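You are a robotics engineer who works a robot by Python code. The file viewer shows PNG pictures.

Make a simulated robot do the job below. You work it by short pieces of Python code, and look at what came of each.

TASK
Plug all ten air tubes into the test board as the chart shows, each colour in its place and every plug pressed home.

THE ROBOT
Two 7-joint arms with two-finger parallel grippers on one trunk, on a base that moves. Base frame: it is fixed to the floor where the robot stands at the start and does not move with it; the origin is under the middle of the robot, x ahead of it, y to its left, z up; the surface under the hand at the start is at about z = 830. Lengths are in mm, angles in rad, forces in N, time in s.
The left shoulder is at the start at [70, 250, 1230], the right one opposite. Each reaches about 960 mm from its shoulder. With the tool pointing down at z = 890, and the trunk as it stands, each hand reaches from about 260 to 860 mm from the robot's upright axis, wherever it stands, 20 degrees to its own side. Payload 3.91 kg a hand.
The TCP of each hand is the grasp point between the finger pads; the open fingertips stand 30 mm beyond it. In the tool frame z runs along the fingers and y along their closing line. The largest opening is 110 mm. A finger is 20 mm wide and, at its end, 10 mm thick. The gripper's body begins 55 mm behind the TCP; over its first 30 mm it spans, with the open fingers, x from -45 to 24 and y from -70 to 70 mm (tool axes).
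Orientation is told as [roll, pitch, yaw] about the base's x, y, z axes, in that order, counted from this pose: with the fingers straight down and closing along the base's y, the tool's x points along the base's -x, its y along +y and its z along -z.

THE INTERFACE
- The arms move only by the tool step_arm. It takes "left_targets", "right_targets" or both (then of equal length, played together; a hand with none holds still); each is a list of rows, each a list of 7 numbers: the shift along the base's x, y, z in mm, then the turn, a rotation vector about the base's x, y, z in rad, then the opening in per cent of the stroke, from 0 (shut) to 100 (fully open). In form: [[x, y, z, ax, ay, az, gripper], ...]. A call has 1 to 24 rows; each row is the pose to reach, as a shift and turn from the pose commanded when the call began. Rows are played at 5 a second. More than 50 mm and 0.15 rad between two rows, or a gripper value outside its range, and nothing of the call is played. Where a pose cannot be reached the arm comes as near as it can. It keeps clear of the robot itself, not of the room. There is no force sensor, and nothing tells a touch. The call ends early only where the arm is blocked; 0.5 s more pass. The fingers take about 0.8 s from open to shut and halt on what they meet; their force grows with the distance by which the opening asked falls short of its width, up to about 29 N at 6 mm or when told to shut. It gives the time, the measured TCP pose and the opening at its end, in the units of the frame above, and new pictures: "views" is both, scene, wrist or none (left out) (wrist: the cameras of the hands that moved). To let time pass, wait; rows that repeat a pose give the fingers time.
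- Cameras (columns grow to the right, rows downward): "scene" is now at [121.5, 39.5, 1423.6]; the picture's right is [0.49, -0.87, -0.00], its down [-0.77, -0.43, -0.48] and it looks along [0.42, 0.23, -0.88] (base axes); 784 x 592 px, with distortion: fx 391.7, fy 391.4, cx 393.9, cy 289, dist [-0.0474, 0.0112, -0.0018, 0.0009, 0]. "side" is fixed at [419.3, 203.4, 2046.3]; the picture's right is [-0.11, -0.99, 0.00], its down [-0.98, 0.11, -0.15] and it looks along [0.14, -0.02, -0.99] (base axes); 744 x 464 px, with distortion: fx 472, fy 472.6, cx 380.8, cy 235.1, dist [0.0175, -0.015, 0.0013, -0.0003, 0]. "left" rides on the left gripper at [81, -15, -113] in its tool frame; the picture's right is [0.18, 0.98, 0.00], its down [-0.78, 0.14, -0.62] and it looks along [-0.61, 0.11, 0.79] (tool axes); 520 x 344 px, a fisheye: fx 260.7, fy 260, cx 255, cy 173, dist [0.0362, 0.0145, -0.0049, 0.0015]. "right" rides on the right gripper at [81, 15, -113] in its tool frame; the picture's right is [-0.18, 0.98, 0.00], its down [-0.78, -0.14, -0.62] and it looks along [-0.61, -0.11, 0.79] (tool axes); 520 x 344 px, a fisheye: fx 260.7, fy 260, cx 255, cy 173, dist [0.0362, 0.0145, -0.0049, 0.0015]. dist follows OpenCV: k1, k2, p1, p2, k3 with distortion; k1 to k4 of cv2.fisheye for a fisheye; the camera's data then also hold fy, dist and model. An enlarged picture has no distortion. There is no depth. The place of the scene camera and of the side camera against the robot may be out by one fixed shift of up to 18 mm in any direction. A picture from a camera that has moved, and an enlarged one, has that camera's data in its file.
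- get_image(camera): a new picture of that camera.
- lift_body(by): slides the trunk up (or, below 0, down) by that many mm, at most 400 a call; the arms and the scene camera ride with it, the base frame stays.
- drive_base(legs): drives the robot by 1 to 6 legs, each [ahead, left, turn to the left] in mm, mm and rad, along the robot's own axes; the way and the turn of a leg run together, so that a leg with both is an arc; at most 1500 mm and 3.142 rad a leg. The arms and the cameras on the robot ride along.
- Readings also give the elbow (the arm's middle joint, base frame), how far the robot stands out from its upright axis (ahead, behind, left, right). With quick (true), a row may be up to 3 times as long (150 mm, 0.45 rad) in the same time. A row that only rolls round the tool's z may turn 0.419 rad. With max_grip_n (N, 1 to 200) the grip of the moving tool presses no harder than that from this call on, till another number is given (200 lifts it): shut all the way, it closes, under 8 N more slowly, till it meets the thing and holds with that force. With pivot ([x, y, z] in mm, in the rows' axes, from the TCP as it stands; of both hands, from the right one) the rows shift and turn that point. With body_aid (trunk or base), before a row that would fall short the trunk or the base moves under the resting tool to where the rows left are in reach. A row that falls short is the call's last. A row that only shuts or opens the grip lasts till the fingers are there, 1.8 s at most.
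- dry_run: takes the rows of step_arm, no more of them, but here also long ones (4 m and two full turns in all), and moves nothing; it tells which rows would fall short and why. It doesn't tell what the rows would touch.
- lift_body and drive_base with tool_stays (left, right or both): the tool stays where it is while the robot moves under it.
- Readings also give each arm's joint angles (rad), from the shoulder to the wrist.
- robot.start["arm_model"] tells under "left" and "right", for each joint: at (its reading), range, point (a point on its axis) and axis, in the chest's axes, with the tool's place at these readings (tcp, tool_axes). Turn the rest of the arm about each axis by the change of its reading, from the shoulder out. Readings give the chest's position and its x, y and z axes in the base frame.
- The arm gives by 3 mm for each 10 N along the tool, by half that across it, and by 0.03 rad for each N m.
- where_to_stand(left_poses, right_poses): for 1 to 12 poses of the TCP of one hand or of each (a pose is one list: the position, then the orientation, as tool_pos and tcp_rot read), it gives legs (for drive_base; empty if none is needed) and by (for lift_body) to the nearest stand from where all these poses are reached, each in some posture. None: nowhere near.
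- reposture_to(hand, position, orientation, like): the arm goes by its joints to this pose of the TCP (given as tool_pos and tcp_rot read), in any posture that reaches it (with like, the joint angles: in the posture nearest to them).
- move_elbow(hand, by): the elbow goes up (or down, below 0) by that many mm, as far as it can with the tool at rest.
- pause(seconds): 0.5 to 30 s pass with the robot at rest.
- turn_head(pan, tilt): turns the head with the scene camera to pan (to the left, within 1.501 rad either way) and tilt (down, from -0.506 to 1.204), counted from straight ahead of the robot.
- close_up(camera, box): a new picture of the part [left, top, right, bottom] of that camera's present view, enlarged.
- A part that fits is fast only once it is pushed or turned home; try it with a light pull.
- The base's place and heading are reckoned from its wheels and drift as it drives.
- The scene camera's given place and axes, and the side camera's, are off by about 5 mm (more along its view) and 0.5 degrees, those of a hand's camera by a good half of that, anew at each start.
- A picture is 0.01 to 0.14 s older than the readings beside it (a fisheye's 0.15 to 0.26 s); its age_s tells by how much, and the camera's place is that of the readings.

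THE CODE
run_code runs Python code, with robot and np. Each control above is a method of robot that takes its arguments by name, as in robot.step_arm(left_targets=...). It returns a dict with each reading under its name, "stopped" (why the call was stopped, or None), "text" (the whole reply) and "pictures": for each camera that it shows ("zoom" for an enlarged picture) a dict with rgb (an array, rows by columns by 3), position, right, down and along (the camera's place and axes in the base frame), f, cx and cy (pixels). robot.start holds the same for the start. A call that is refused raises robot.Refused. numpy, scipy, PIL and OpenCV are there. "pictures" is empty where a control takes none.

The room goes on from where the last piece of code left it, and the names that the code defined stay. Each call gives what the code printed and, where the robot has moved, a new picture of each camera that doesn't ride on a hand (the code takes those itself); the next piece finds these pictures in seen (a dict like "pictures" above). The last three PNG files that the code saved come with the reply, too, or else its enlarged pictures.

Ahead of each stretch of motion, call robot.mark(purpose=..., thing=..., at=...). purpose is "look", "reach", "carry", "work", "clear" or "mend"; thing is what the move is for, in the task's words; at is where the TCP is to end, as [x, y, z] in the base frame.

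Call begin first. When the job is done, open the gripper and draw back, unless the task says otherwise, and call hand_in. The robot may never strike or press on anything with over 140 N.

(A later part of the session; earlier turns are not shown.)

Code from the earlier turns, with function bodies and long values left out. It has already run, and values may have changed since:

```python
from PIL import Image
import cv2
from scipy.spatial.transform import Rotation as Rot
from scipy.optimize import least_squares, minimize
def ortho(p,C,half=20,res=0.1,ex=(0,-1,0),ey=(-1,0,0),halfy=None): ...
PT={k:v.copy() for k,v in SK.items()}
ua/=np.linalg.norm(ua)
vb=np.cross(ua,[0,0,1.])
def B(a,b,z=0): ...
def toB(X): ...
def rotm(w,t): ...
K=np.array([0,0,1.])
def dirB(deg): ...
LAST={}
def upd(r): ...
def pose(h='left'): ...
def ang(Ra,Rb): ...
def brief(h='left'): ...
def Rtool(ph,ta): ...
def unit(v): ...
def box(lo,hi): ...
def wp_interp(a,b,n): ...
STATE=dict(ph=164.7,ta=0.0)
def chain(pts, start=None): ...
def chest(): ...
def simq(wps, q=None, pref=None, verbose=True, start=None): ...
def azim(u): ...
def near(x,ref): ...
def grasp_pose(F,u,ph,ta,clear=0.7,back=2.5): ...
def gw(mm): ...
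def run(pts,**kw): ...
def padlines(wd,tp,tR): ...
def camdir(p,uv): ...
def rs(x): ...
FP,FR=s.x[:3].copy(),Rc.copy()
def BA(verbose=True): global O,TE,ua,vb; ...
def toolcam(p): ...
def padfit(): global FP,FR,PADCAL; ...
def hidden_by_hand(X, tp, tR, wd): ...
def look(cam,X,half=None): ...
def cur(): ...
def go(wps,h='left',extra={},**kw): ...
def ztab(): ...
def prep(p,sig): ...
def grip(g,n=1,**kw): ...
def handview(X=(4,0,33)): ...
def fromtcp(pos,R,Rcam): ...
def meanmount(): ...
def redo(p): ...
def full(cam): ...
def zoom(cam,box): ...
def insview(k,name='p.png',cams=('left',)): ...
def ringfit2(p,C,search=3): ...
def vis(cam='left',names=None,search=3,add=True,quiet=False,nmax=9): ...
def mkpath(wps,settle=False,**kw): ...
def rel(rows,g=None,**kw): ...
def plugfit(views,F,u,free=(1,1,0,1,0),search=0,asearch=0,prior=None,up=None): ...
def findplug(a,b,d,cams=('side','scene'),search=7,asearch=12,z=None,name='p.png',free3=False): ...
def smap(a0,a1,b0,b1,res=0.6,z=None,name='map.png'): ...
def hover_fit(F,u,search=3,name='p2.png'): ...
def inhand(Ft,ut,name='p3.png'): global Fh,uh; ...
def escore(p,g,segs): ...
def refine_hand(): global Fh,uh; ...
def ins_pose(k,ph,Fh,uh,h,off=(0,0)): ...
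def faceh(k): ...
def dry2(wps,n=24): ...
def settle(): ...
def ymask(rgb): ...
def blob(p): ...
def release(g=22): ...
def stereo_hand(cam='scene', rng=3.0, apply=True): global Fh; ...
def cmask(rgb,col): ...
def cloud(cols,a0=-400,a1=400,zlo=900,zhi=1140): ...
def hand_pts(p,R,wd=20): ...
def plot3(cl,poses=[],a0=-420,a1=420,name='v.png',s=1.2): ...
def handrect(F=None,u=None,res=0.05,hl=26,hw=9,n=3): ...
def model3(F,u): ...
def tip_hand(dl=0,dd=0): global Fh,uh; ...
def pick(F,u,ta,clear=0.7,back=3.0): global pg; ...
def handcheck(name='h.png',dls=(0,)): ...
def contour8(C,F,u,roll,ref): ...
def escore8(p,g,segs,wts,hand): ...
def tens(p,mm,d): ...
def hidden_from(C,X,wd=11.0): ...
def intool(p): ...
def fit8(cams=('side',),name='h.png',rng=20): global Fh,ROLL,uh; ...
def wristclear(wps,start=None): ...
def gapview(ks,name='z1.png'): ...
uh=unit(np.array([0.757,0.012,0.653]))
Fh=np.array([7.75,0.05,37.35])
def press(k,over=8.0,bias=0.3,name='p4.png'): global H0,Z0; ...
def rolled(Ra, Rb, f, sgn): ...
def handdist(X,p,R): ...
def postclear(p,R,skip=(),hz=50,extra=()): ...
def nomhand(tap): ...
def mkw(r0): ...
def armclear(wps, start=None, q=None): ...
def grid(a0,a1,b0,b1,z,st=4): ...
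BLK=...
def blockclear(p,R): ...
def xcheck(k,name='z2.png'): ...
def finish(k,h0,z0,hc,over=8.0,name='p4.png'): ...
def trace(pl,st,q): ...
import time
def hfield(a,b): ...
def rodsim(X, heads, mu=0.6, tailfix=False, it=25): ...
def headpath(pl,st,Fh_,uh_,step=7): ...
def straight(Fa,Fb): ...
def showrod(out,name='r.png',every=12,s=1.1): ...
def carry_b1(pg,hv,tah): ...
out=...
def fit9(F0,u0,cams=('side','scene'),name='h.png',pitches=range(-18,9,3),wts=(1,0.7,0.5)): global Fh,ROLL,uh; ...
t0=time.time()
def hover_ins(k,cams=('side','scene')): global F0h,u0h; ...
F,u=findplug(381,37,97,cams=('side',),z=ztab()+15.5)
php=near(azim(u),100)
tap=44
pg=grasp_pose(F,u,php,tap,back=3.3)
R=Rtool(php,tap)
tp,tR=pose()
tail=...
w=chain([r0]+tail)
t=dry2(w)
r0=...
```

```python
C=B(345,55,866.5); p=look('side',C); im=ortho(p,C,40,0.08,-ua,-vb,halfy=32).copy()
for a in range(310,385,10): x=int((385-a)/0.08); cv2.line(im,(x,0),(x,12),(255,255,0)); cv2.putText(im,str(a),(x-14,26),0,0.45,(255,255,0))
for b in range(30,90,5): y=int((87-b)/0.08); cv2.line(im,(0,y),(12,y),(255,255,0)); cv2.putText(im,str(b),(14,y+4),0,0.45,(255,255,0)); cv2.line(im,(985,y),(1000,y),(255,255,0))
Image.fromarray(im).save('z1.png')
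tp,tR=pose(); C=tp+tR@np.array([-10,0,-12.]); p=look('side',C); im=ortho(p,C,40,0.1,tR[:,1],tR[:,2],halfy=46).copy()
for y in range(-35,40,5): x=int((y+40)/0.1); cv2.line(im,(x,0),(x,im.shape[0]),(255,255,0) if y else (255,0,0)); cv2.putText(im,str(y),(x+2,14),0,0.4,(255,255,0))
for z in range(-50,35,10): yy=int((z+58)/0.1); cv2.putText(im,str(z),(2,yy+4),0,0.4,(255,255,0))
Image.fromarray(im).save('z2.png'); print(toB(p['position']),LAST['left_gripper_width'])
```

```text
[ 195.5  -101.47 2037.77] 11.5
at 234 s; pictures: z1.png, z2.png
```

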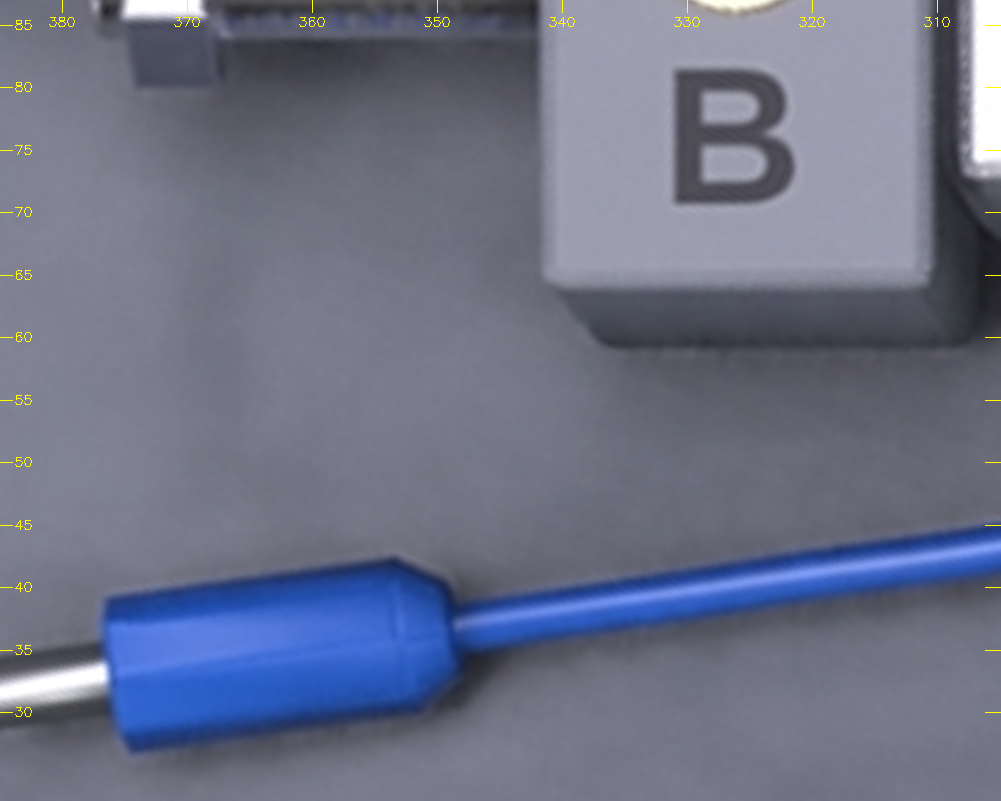

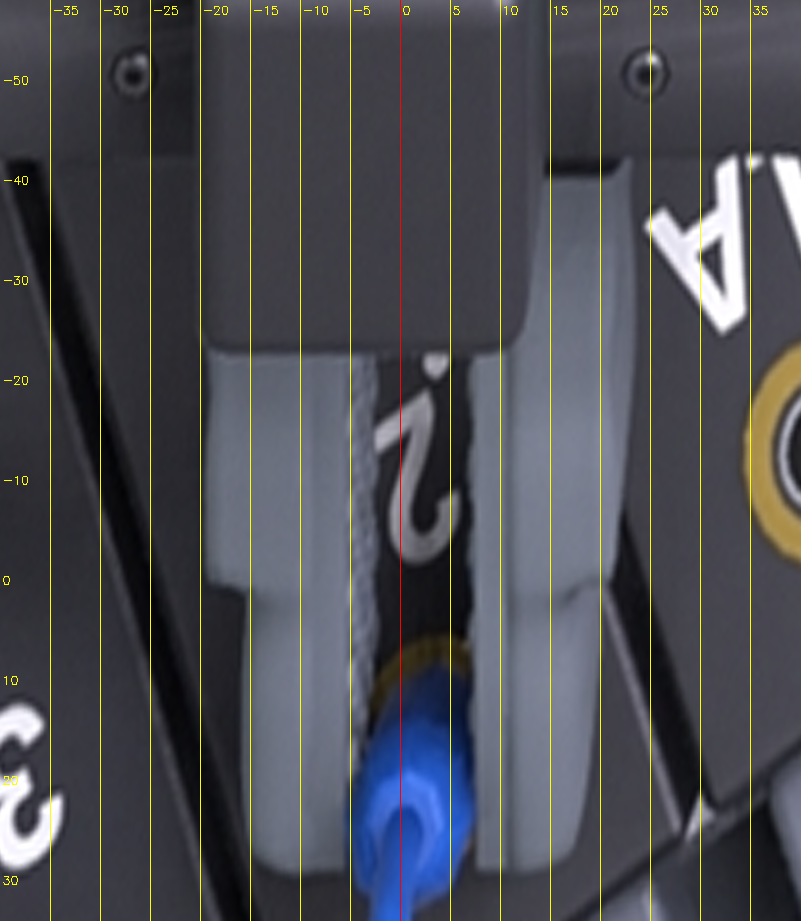

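```python
BLK['drawer']=grid(188,341.5,64,112,866.5); BLK['clamp']=grid(188,341.5,-56,-8,866.5)
def skew(F,u,az,off):
    u_=dirB(az); return F-24*u+off*vb+24*u_,u_
Fs,us=skew(F,u,88,-3.1); php=88; tap=42; pg=grasp_pose(Fs,us,php,tap,back=3.0); print(toB(pg))
tail=[(B(110,-55,975),143,-30,gw(22)),(B(260,0,990),110,15,gw(20)),(pg+[0,0,70]-3*ua,php,tap-2,gw(19)),(pg+[0,0,22],php,tap,gw(19))]
w=chain([r0]+tail); q1,_,_=simq(w); t=dry2(w); print(t)
if 'every row' in t:
    r0=release(22)
    robot.mark(purpose='reach',thing='free plug of the blue tube from 2A',at=list(map(float,pg)))
    print(run([r0]+tail,settle=True))
    F2,u2,s=hover_fit(F,u,search=4)
    smap(-230,660,-200,380,0.8)
```

```text
[349.76  36.46 859.74]
sim q [ 1.23  0.98 -2.15  1.73  0.9  -1.49 -0.24] margins [1.54 1.27 0.41 0.17 1.65 0.49 1.33] worst 0.0 elbow [ 460.13  -61.14 1291.7 ]
every row is in reach
t 235.0 left [533.4, 63.2, 898.4] [0.007, -0.866, -0.227] w 22.5 q [0.749, 0.845, -1.785, 2.072, -0.323, -1.103, 1.67] elbow [348.8, 431.9, 1172.4] chest [94.3, -105.7, 1378.6]
err [ 1.    0.72 -0.34] [ 3.05 -0.04 -0.48]
t 239.1 left [507.4, 384.3, 881.4] [0.001, 0.736, -1.339] w 19.5 q [1.239, 0.967, -2.169, 1.73, 0.908, -1.485, -0.223] elbow [386.6, 466.3, 1294.5] chest [95.5, -103.7, 1382.1]
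True
left rings [] rms 0.00 visual-reading [-0.03 -0.07  0.37] [-0.14  0.92  1.97]
hand cam plug [379.58  36.73 836.05] dir 97.1 score 0.59 moved [-0.2  -0.61  0.  ]
at 239 s; pictures: scene, side, p2.png, map.png
```

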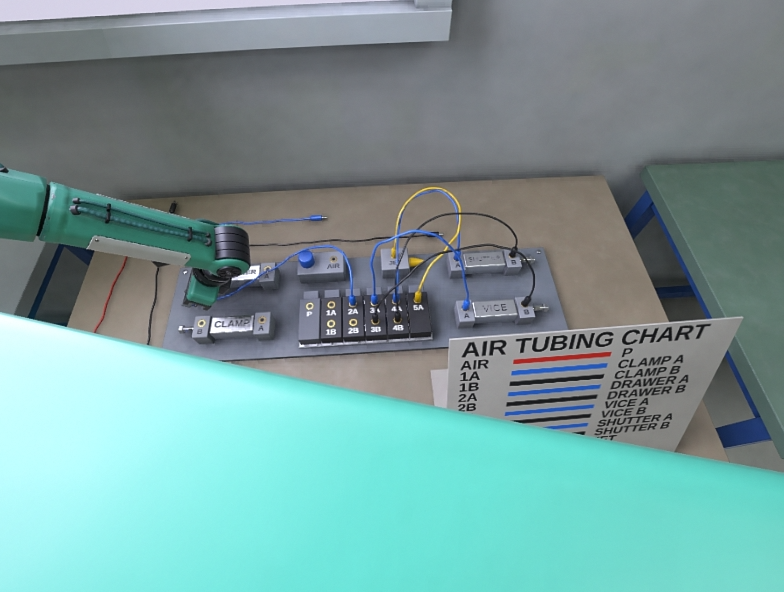

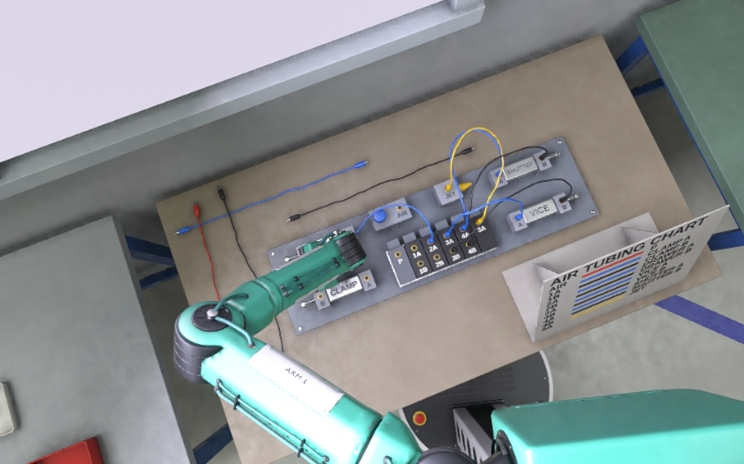

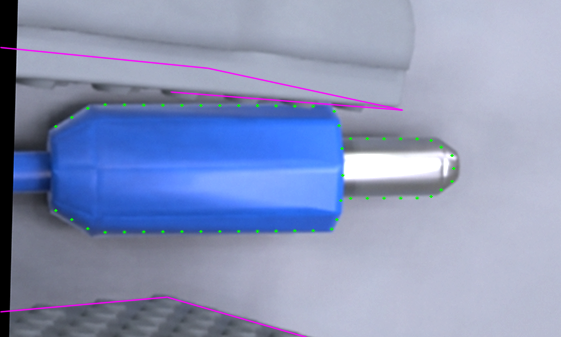

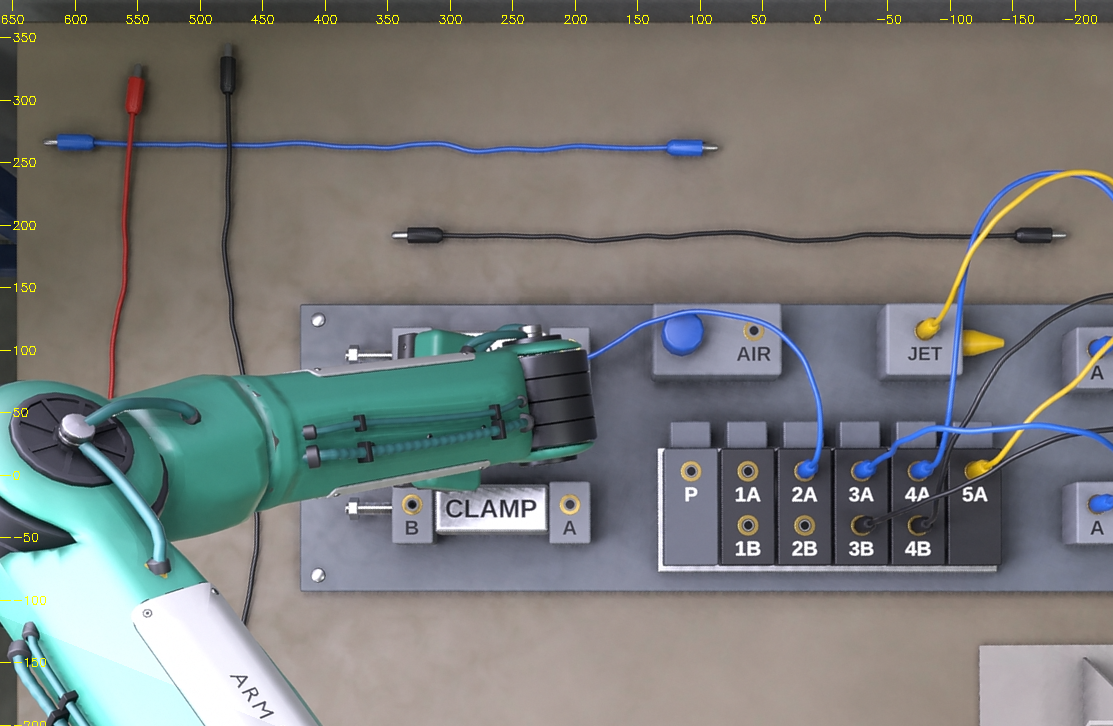

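```python
Fs,us=skew(F2,u2,88,-3.0); Fh1,uh1=nomhand(42); pg=grasp_pose(Fs,us,88,42,back=3)
BLK2={k:v for k,v in BLK.items()}
for phi in (110,120,135,150,165,180,195):
    o=[]
    for dl in (0,-6):
        u_=rotm([0,1,0],np.radians(-dl))@uh1; F_=Fh1-16*uh1+16*u_; hv,tah=ins_pose('DRA',phi,F_,u_,0); R=Rtool(phi,tah)
        o.append([(round(float(handdist(X,hv,R)[3:].min())),k) for k,X in BLK.items() if handdist(X,hv,R)[3:].min()<30])
    print(phi,o)
Xs=out[-1][::-1].copy(); Xs[0]=toB(F2); Xs[1]=toB(F2-28*u2); Xs[-1]=toB(PT['2A']); Xs[-2]=Xs[-1]+[0,0,28]; Xs[2:-2,1]+=25*np.sin(np.linspace(0,np.pi,len(Xs)-4))**2
Xs=rodsim(Xs,[(Xs[0].copy(),Xs[1].copy())]*15,tailfix=True)[-1]; Xs0=Xs
for phi in (120,165):
    hv,tah=ins_pose('DRA',phi,Fh1,uh1,17)
    pl=[(pg+[0,0,50],88,38,0),(B(300,45,985),(88+phi)/2,-5,0),(hv+[0,0,55]+10*ua,phi-4,tah+4,0),(hv,phi,tah,0),(hv-[0,0,17],phi,tah,0)]
    hp=headpath(pl,(pg,88,42,0),Fh1,uh1); o=rodsim(Xs0,hp+[hp[-1]]*40,tailfix=True); showrod(o,'r%d.png'%phi,every=10); trace(pl,(pg,88,42,0),LAST['left_joint angles'])
```

```text
110 [[(23, 'clamp')], [(12, 'clamp'), (22, 'clrod'), (28, 'drawer')]]
120 [[(20, 'clamp'), (29, 'clrod')], [(3, 'clamp'), (12, 'clrod'), (28, 'drawer')]]
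135 [[(20, 'clamp')], [(3, 'clamp'), (16, 'clrod'), (28, 'drawer')]]
150 [[(20, 'clamp')], [(3, 'clamp'), (28, 'drawer')]]
165 [[(23, 'clamp')], [(10, 'clamp'), (30, 'drawer')]]
180 [[(27, 'clamp')], [(15, 'clamp')]]
195 [[(22, 'valve')], [(4, 'valve'), (25, 'clamp')]]
tail face [ 22.  -0. 865.] dir 0 back z 893
[349.  36. 910.] 88 38 q [ 1.27  1.05 -2.12  1.81  0.92 -1.48 -0.28] margin 0.42 j3 worst 0 elbow [ 482.  -75. 1311.] wrist [ 232.   32. 1059.]
[300.  45. 985.] 104.0 -5 q [ 1.35  1.38 -1.92  1.96  1.34 -0.99 -0.43] margin 0.46 j3 worst 0 elbow [ 561. -169. 1357.] wrist [ 316.   41. 1174.]
[235.  82. 969.] 116 -44 q [ 1.1   1.38 -1.83  1.85  2.04 -0.24 -0.97] margin 0.56 j4 worst 0 elbow [ 563. -177. 1336.] wrist [ 353.   24. 1106.]
[225.  82. 914.] 120 -48 q [ 0.73  1.29 -1.54  1.76  2.38 -0.12 -1.36] margin 0.48 j5 worst 0 elbow [ 552. -175. 1287.] wrist [ 347.   12. 1041.]
[225.  82. 897.] 120 -48 q [ 0.64  1.26 -1.46  1.72  2.42 -0.13 -1.42] margin 0.45 j5 worst 0 elbow [ 548. -177. 1271.] wrist [ 347.   12. 1024.]
tail face [ 22.  -0. 865.] dir 0 back z 893
[349.  36. 910.] 88 38 q [ 1.27  1.05 -2.12  1.81  0.92 -1.48 -0.28] margin 0.42 j3 worst 0 elbow [ 482.  -75. 1311.] wrist [ 232.   32. 1059.]
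[300.  45. 985.] 126.5 -5 q [ 1.31  1.38 -1.88  1.97  1.28 -0.99  0.  ] margin 0.46 j3 worst 0 elbow [ 562. -172. 1355.] wrist [ 313.   35. 1174.]
[220.  71. 969.] 161 -44 q [ 0.94  1.31 -1.74  2.11  0.01 -0.75  1.56] margin 0.41 j4 worst 0 elbow [ 552. -166. 1309.] wrist [ 263.  -54. 1106.]
[210.  71. 914.] 165 -48 q [ 0.8   1.19 -1.72  1.99 -0.24 -0.83  1.8 ] margin 0.44 j4 worst 0 elbow [ 530. -150. 1265.] wrist [ 247.  -65. 1041.]
[210.  71. 897.] 165 -48 q [ 0.77  1.16 -1.72  1.95 -0.28 -0.82  1.83] margin 0.56 j4 worst 0 elbow [ 524. -147. 1256.] wrist [ 247.  -65. 1024.]
at 239 s; pictures: r120.png, r165.png
```

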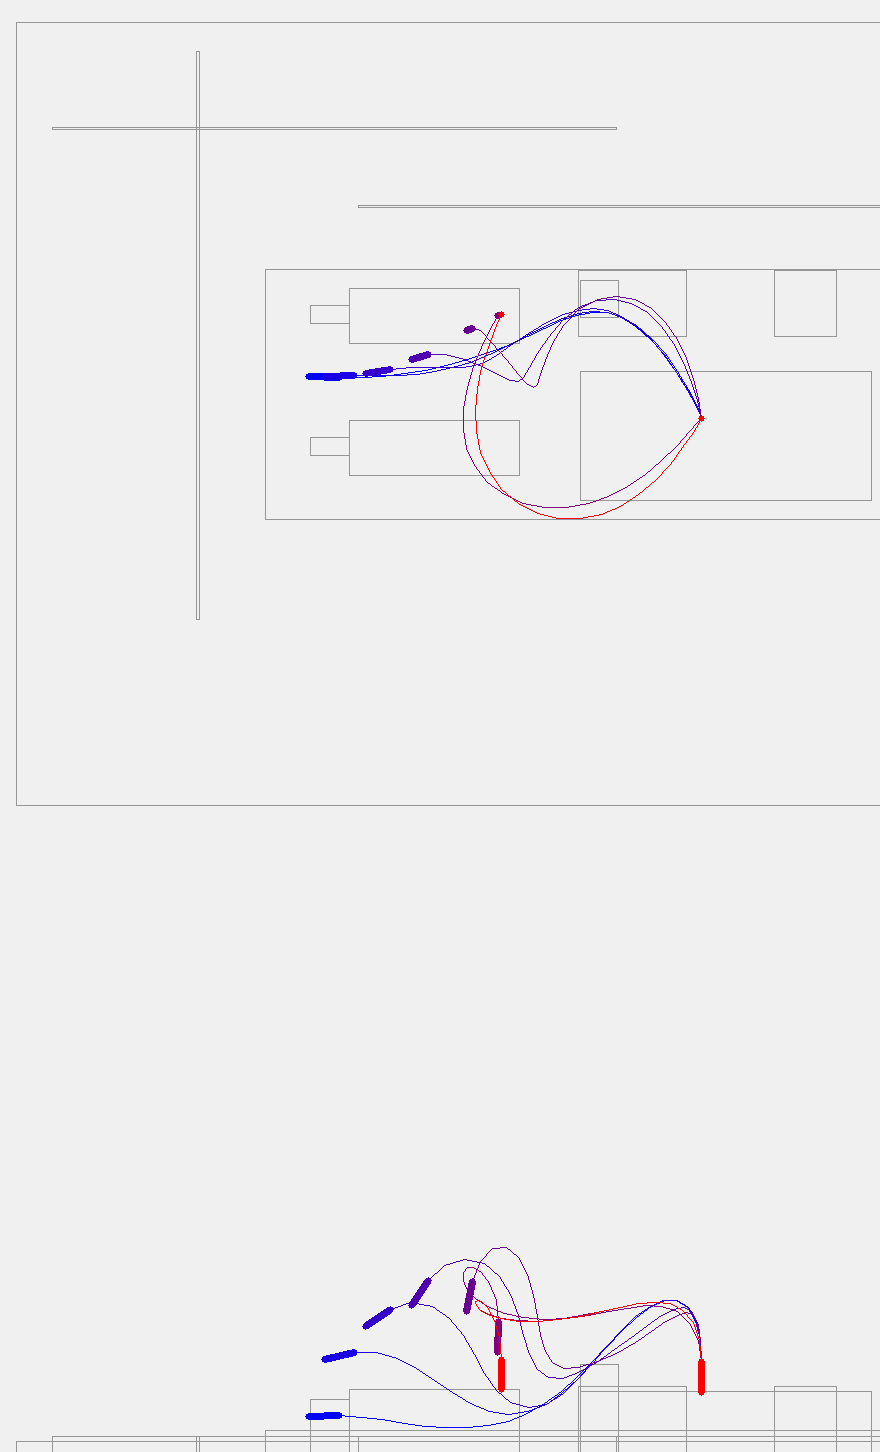

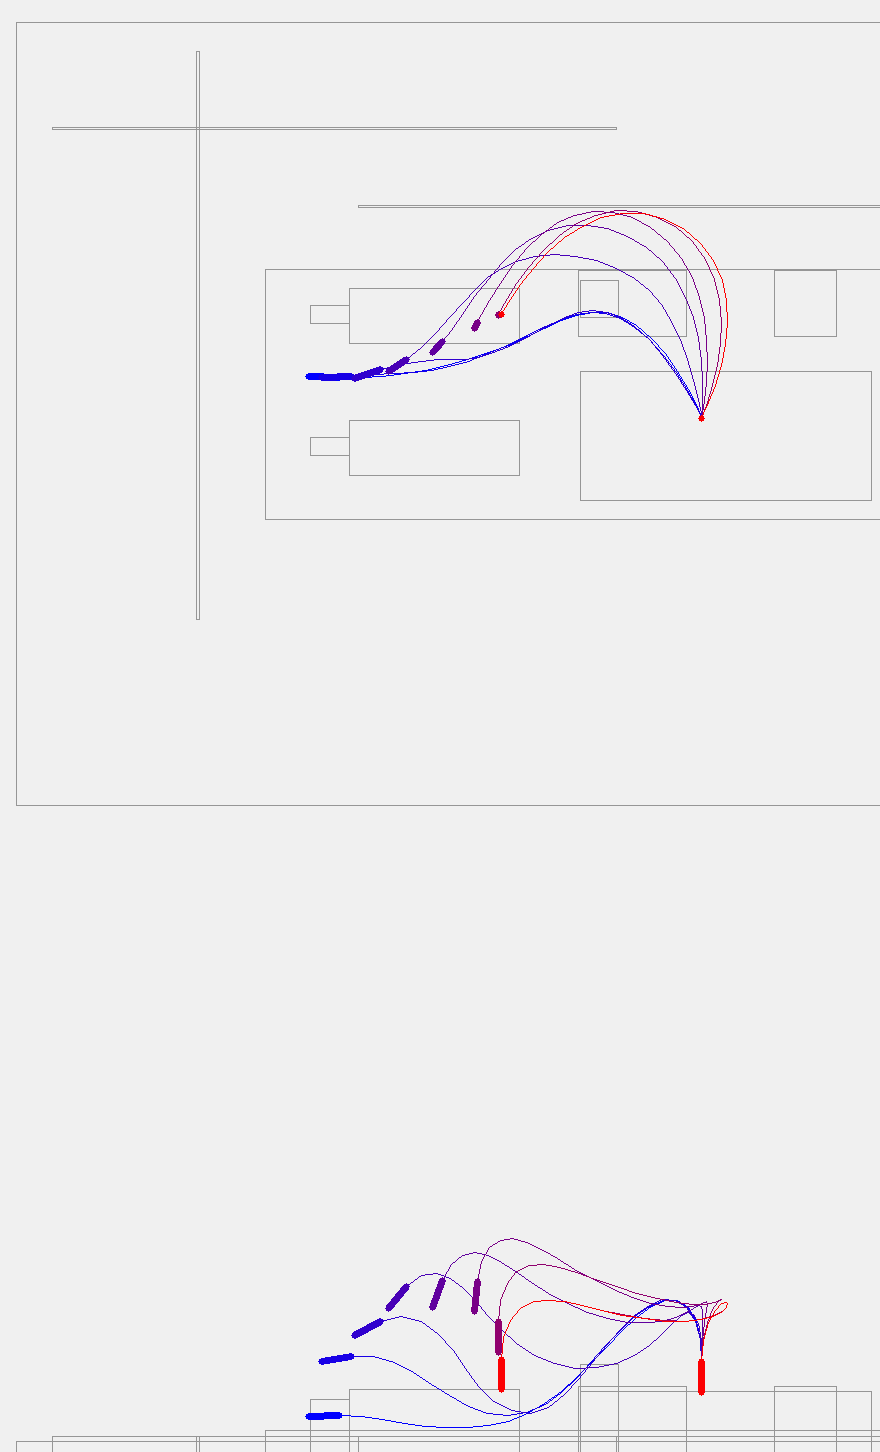

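```python
ok=pick(Fs,us,42); print(ok, 'z err',pose()[0][2]-pg[2])
if ok:
    phi=173; hv,tah=ins_pose('DRA',phi,Fh,uh,17)
    pl=[(pg+[0,0,50]-2*vb,90,39,0),(B(305,45,985),132,0,0),(hv+[0,0,55]+12*ua,phi-5,tah+7,0),(hv,phi,tah,0)]
    w=chain(pl); simq(w); t=dry2(w); print(t)
    if 'every row' in t:
        robot.mark(purpose='carry',thing='blue plug to DRAWER A',at=list(map(float,hv)))
        ok=run(pl,vmax=30); print(ok); settle()
        if ok: print(Fh,uh); hover_ins('DRA')
        smap(-230,660,-200,380,0.8)
```

```text
err [-0.05 -0.61  0.86] [ 3.05 -0.04 -0.48]
t 240.4 left [506.5, 382.5, 860.6] [0.001, 0.736, -1.339] w 19.5 q [1.197, 0.935, -2.164, 1.679, 0.901, -1.456, -0.213] elbow [389.3, 457.3, 1281.7] chest [95.7, -103.7, 1382.1]
t 240.9 left [506.3, 383.6, 859.0] [-0.002, 0.728, -1.338] w 11.5 q [1.196, 0.939, -2.164, 1.681, 0.901, -1.447, -0.216] elbow [390.3, 460.8, 1282.2] chest [95.6, -103.6, 1382.1]
in hand [ 7.08  0.   36.65] shift -0.30 score 0.50 corner behind face 2.2
True z err -0.7393758311751526
sim q [ 0.83  1.14 -1.75  2.   -0.2  -0.99  1.88] margins [1.65 1.19 0.42 0.4  1.58 0.52 1.13] worst 0.0 elbow [ 517.18 -136.67 1256.01]
every row is in reach
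err [-0.21 -1.16  0.74] [1.15 6.03 1.89]
t 245.4 left [577.7, 253.8, 913.9] [0.003, -0.837, 0.144] w 11.5 q [0.873, 1.147, -1.798, 2.026, -0.185, -1.004, 1.88] elbow [297.5, 498.0, 1259.4] chest [93.9, -104.3, 1377.5]
True
[ 7.08  0.   36.65] [0.75 0.   0.67]
left rings ['DRA', 'DRB', 'AIR'] rms 0.40 visual-reading [-0.62  0.69 -0.36] [-1.08 -0.5   0.69]
-12 along 0.6 roll 14 hand 0.537 depth 0.0 [0.57 0.48] total 1.178
-9 along -0.1 roll 18 hand 0.553 depth 0.0 [0.58 0.48] total 1.201
-6 along 0.1 roll 17 hand 0.597 depth 0.0 [0.58 0.49] total 1.244
-3 along 0.1 roll -2 hand 0.607 depth 0.0 [0.56 0.49] total 1.248
0 along 0.2 roll -1 hand 0.593 depth 0.5 [0.56 0.5 ] total 1.238
3 along 0.4 roll 7 hand 0.536 depth 2.0 [0.57 0.48] total 1.174
6 along 0.2 roll 11 hand 0.492 depth 2.0 [0.57 0.46] total 1.113
[(np.float64(1.285), -3.9, 0.1), (np.float64(1.259), -2.6, 0.2), (np.float64(1.255), -2.9, -0.0)]
along 0.11 pitch -3.9 roll 16 lat -0.22 yaw -0.3 depth 0.13 corner behind face 1.9
tip-socket (a,b,z) [-0.46 -3.06  5.09] face h 17.35 tilt [-72.87 -14.21]
at 246 s; pictures: scene, side, h.png, p.png, map.png
```

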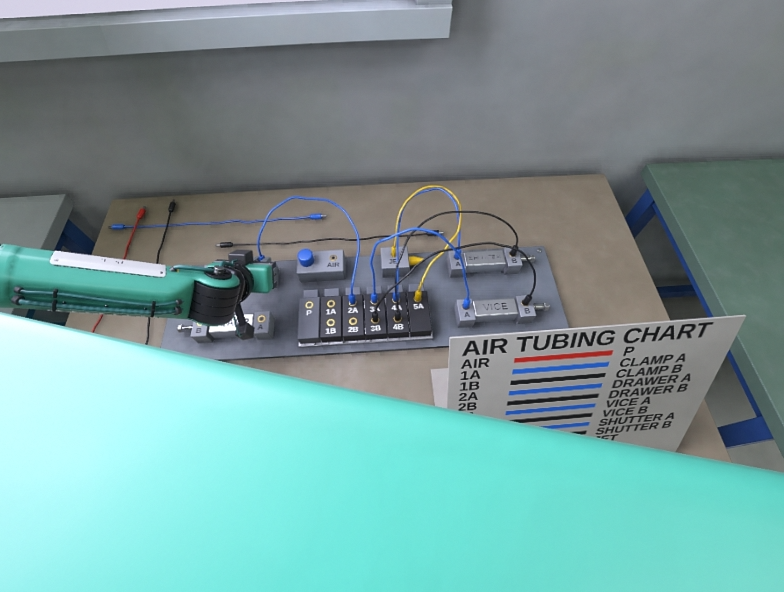

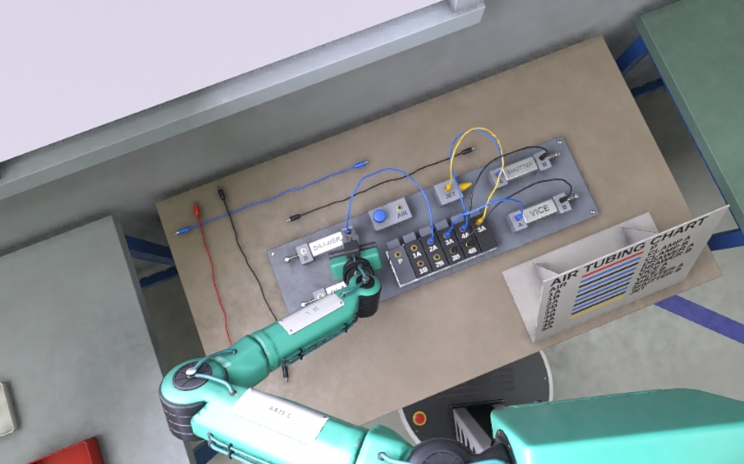

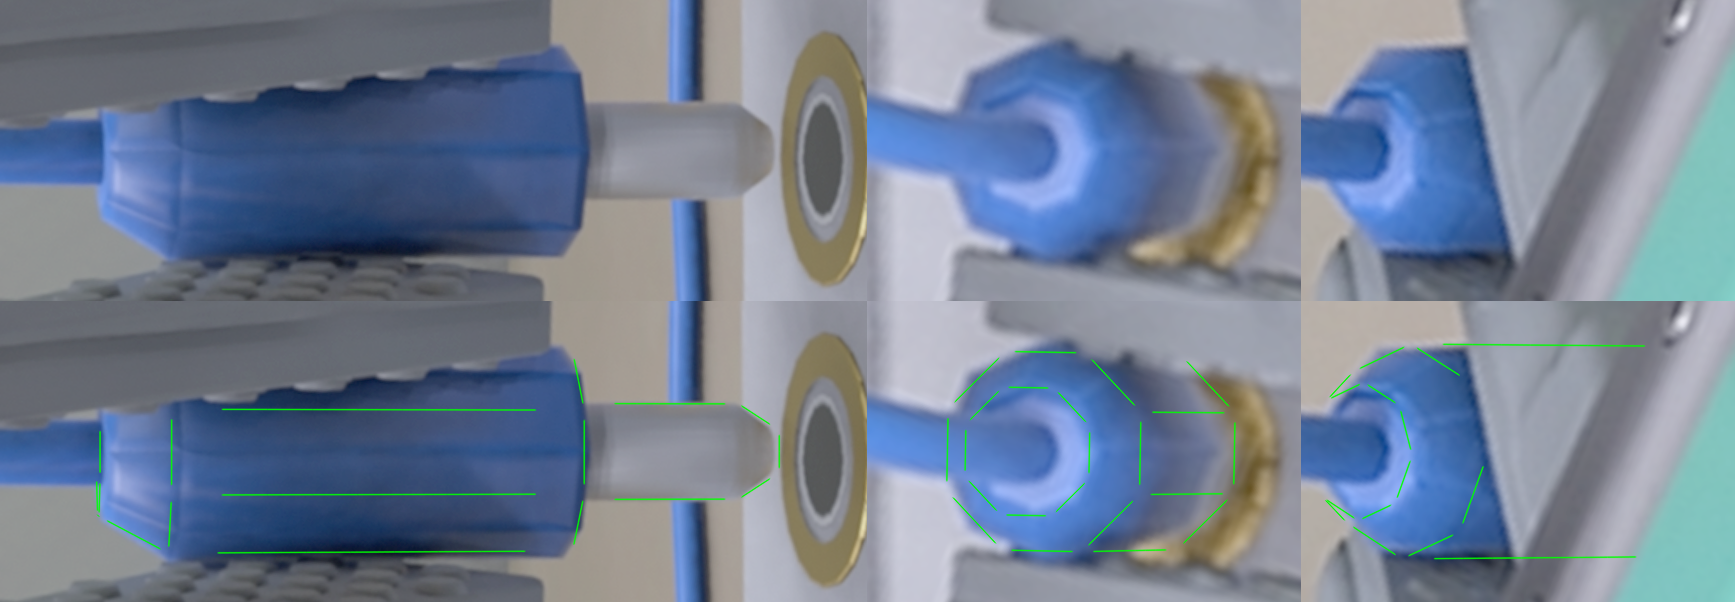

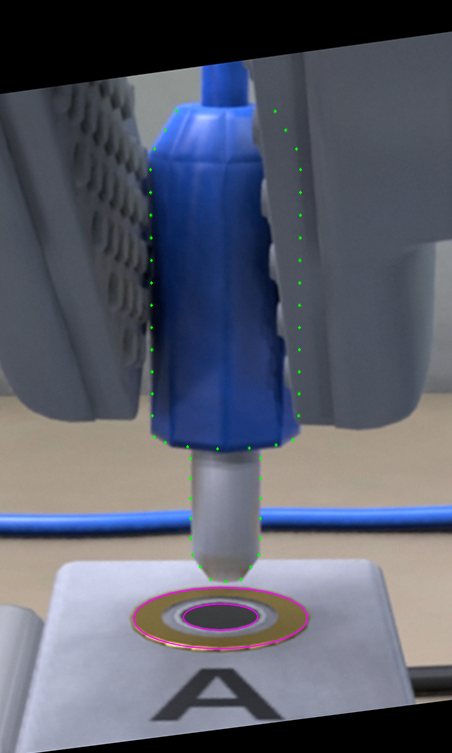

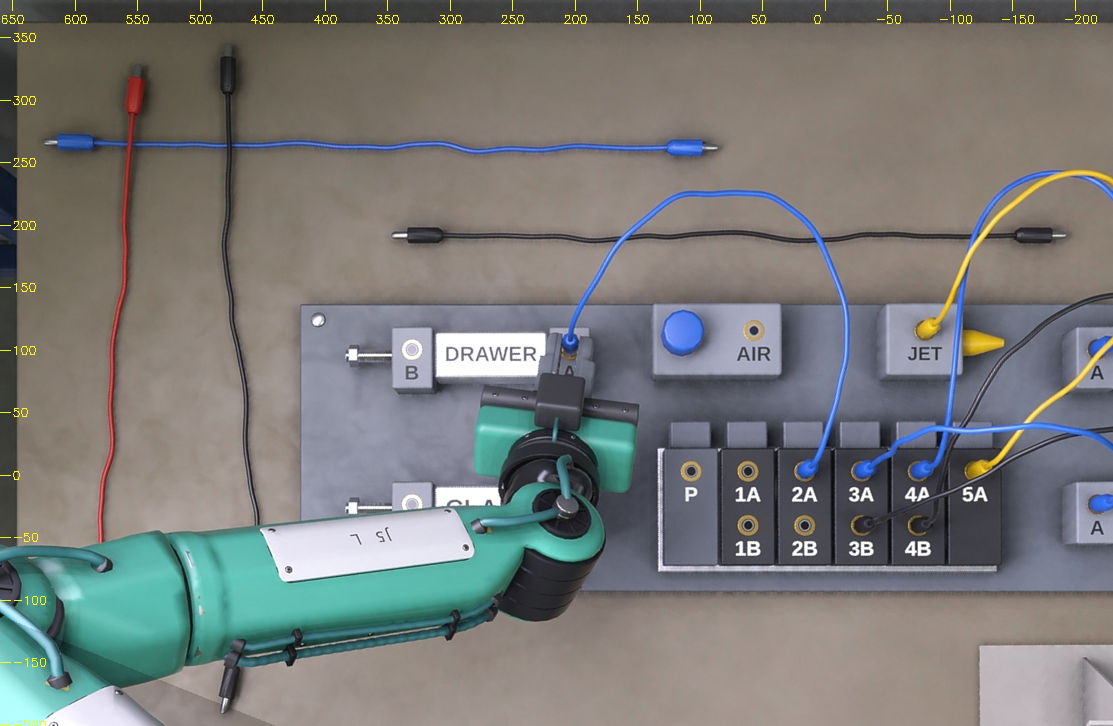

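```python
tip_hand(0.9,0.0)
hv0,tah=ins_pose('DRA',173,Fh,uh,0); print(tah,[(round(float(handdist(X,hv0,Rtool(173,tah))[3:].min())),k) for k,X in BLK.items()][:4])
print(press('DRA',over=8,bias=0.2))
F,u=findplug(594,-196,180,cams=('side',))
```

```text
-51.271793081166145 [(56, 'valve'), (18, 'clamp'), (106, 'clrod'), (33, 'drawer')]
t 247.1 left [577.1, 255.2, 907.7] [-0.002, -0.917, 0.146] w 11.5 q [0.82, 1.129, -1.785, 1.995, -0.318, -1.026, 1.958] elbow [297.7, 501.7, 1247.0] chest [93.4, -105.6, 1377.8]
lead-in face height 12.26
left rings ['P', 'DRB', 'AIR'] rms 0.28 visual-reading [ 0.13 -0.03 -0.49] [-1.11 -0.41  1.06]
tip-socket (a,b,z) [-0.24  1.04  0.26] face h 12.56 tilt [22.96 -2.22]
False
plug [ 596.45 -187.26  826.55] above table 6.0 dir -156.4 pitch 0.0 score 0.30
at 248 s; pictures: scene, side, p4.png, p.png
```

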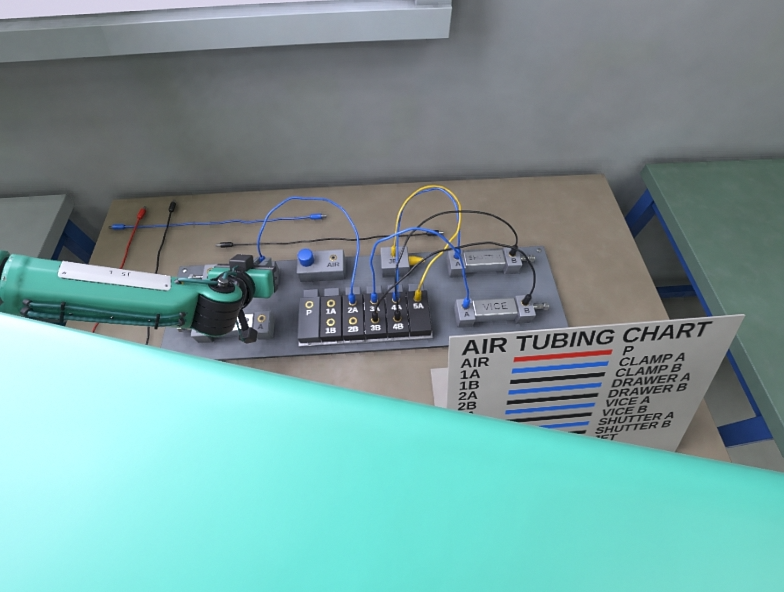

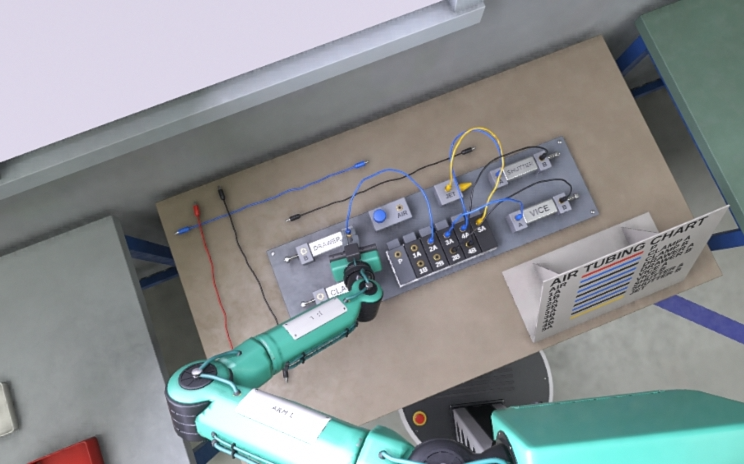

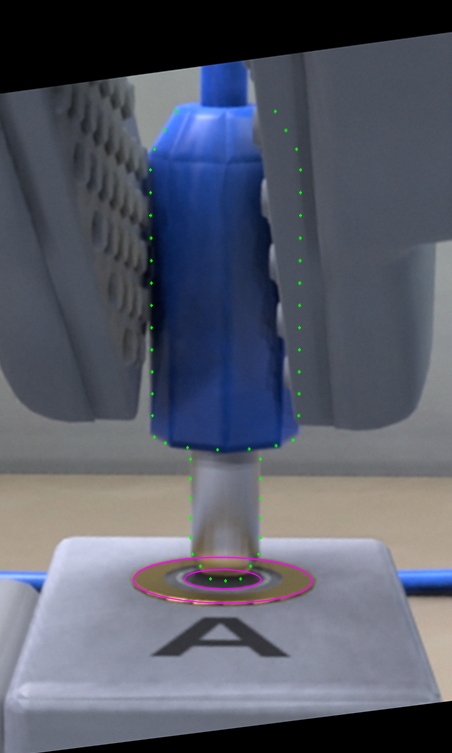

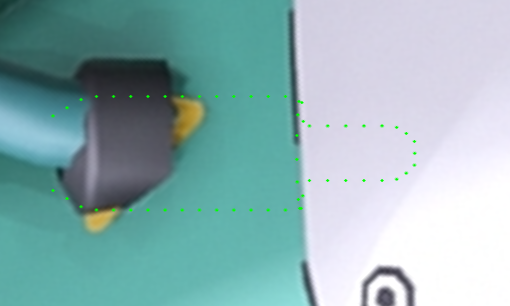

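```python
pz=look('left',PT['DRA']+[0,0,3],43); Cc=PT['DRA']+[0,0,4]; wv=unit(Cc-pz['position']); e1=unit(np.cross(wv,K)); e2=np.cross(wv,e1)
im=ortho(pz,Cc,12,0.025,e1,e2,halfy=10); Image.fromarray((np.clip(im/255.,0,1)**0.6*255).astype(np.uint8)).save('z1.png'); print(wv)
Fk,uk=Fh.copy(),uh.copy(); vis('scene',add=False,quiet=True)
x=fit9(Fk,uk,pitches=range(-6,13,3)); insview('DRA','/tmp/p.png'); xcheck('DRA')
```

```text
[ 0.94  0.25 -0.23]
-6 along 0.3 roll 18 hand 0.556 depth 0.0 [0.57 0.49] total 1.200
-3 along 0.1 roll 17 hand 0.558 depth 0.0 [0.58 0.5 ] total 1.207
0 along 0.0 roll -2 hand 0.565 depth 0.0 [0.56 0.5 ] total 1.210
3 along 0.0 roll -0 hand 0.555 depth 0.5 [0.56 0.5 ] total 1.201
6 along 0.1 roll -6 hand 0.531 depth 0.0 [0.54 0.48] total 1.151
9 along 0.1 roll 5 hand 0.504 depth 1.5 [0.61 0.48] total 1.170
12 along 0.2 roll 2 hand 0.491 depth 1.0 [0.57 0.46] total 1.118
[(np.float64(1.235), -1.4, 0.2), (np.float64(1.218), 1.8, 0.2), (np.float64(1.217), 0.5, -0.0)]
along 0.04 pitch -1.4 roll 15 lat -0.20 yaw 0.1 depth 0.18 corner behind face 1.9
tip-socket (a,b,z) [0.04 0.55 0.2 ] face h 12.50 tilt [-2.52  0.63]
at 248 s; pictures: h.png, p.png, z2.png
```

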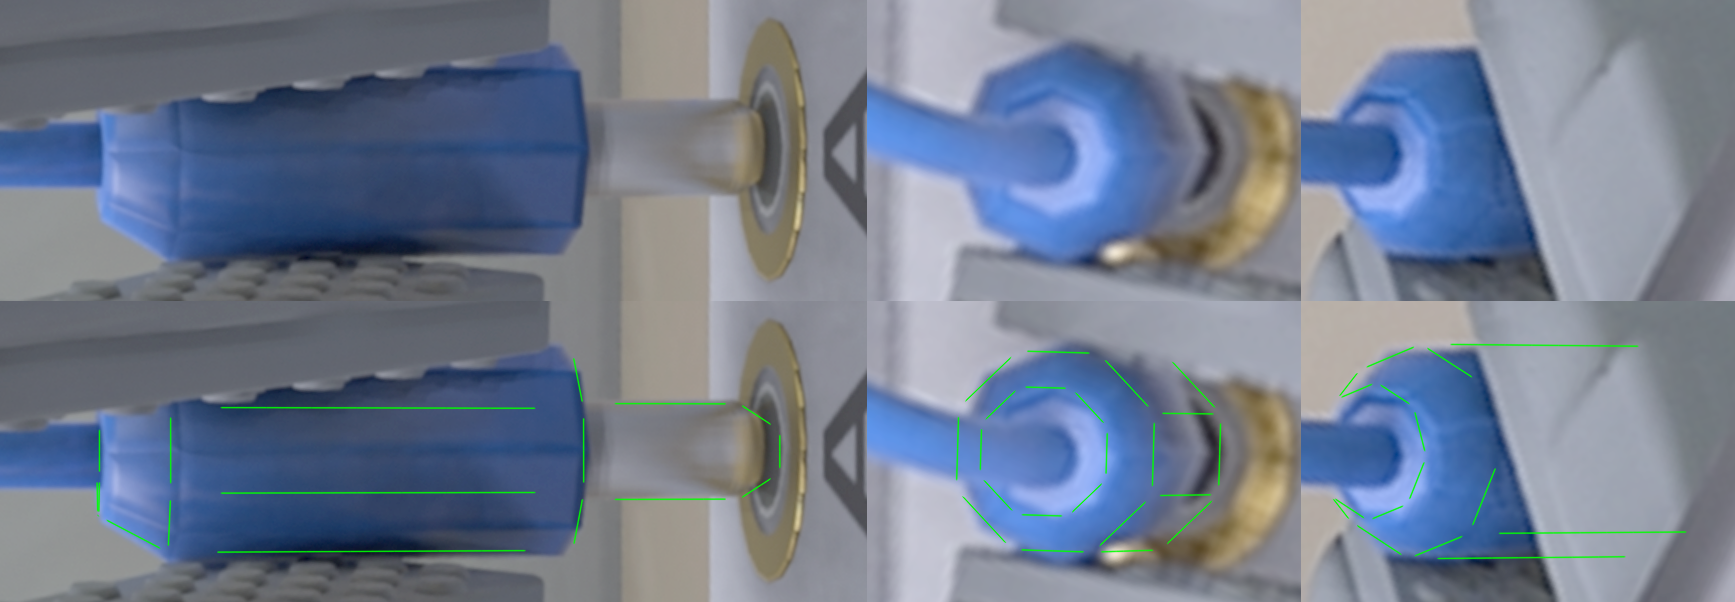

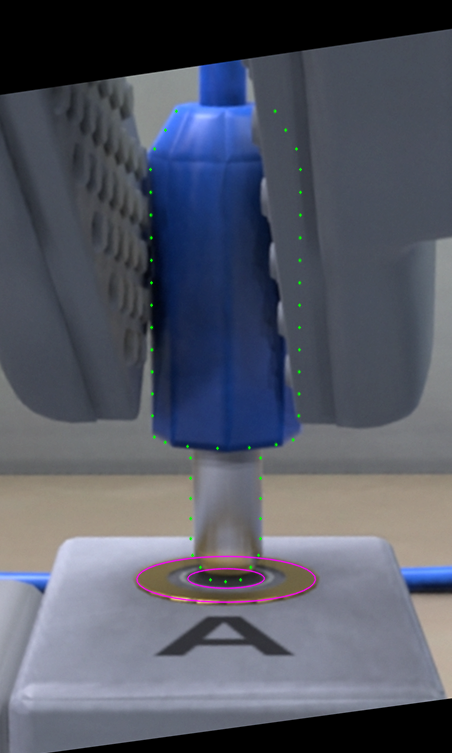

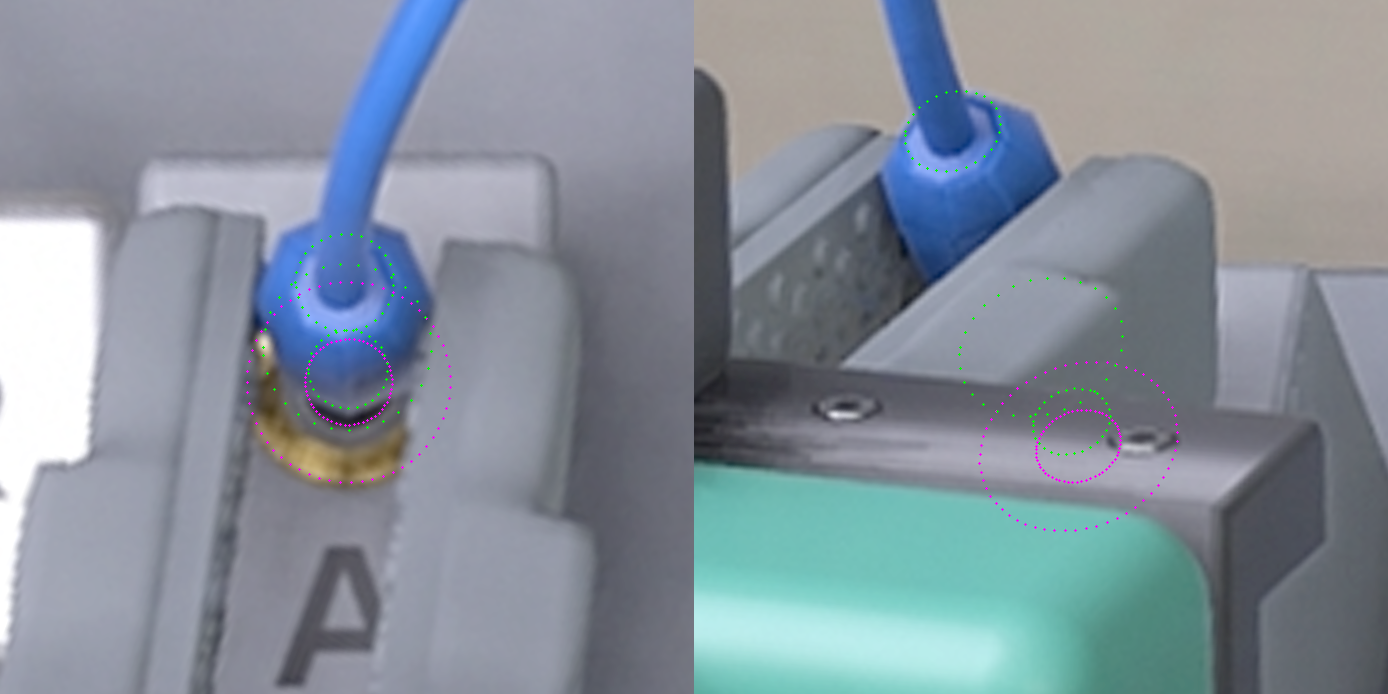

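```python
tip_hand(2.7,0.55); ta=-np.degrees(np.arctan2(uh[0],uh[2])); print(ta,STATE['ta'])
rv=Rot.from_matrix(Rtool(173,ta)@Rtool(173,STATE['ta']).T).as_rotvec(); tR=Rtool(173,STATE['ta']); arm=tR@(Fh+11*uh); d=arm-Rot.from_rotvec(rv).apply(arm)-1.2*vb
robot.mark(purpose='mend',thing='lift the blue plug off the rim of DRAWER A',at=list(map(float,pose()[0]+[0,0,4])))
upd(robot.step_arm(left_targets=[[0,0,5.5,0,0,0,0.],[*map(float,d+[0,0,9]),*map(float,rv),0.]])); STATE['ta']=ta; settle(); brief()
vis(); vis('scene',add=False,quiet=True); insview('DRA')
def xcheck(k,name='z2.png',cams=('side','scene'),rs_=0.045,hl=15):
    tp,tR=cur(); Fw=tp+tR@Fh; uw=tR@uh; t=np.linspace(0,2*np.pi,49)[:,None]; ims=[]
    for cam in cams:
        Cc=Fw-8*uw; p=look(cam,Cc); p['rgb']=np.mean([p['rgb']]+[look(cam,Cc)['rgb'] for i in range(2)],0).astype(np.uint8); wv=unit(Cc-p['position']); e1=unit(-ua+wv*(ua@wv)); e2=np.cross(wv,e1); h_=hl if cam=='side' else hl*1.4; r_=rs_*h_/hl
        im=ortho(p,Cc,h_,r_,e1,e2,halfy=h_); im=(np.clip(im/255.,0,1)**0.7*255).astype(np.uint8).copy()
        def dr(X,col):
            d=X-p['position']; Yq=p['position']+d*((Cc-p['position'])@wv/(d@wv))[:,None]-Cc; q=np.stack([(Yq@e1+h_)/r_,(Yq@e2+h_)/r_],1)
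            for x in q: cv2.circle(im,(int(round(x[0])),int(round(x[1]))),1,col,-1)
        c=np.cos(t)*ua+np.sin(t)*vb
        dr(PT[k]+7.7*c,(255,0,255)); dr(Fw+6.15*c,(255,255,0)); dr(Fw-28*uw+3.95*c[::2],(0,255,0)); dr(Fw-24*uw+6.15*c[::2],(0,255,0)); ims.append(im)
    n=min(i.shape[0] for i in ims); Image.fromarray(np.hstack([i[:n] for i in ims])).save(name)
xcheck('DRA')
```

```text
-49.99198901217368 -51.271793081166145
t 249.0 left [578.3, 255.5, 913.0] [-0.001, -0.876, 0.146] w 11.5 q [0.841, 1.143, -1.782, 2.018, -0.25, -1.014, 1.913] elbow [296.2, 502.4, 1252.0] chest [94.0, -103.8, 1377.4]
left rings ['DRA', 'DRB', 'AIR'] rms 0.33 visual-reading [-1.15 -0.43 -1.19] [-1.21 -0.39  0.17]
tip-socket (a,b,z) [0.04 0.66 3.8 ] face h 16.10 tilt [3.61 0.78]
at 249 s; pictures: scene, side, p.png, z2.png
```

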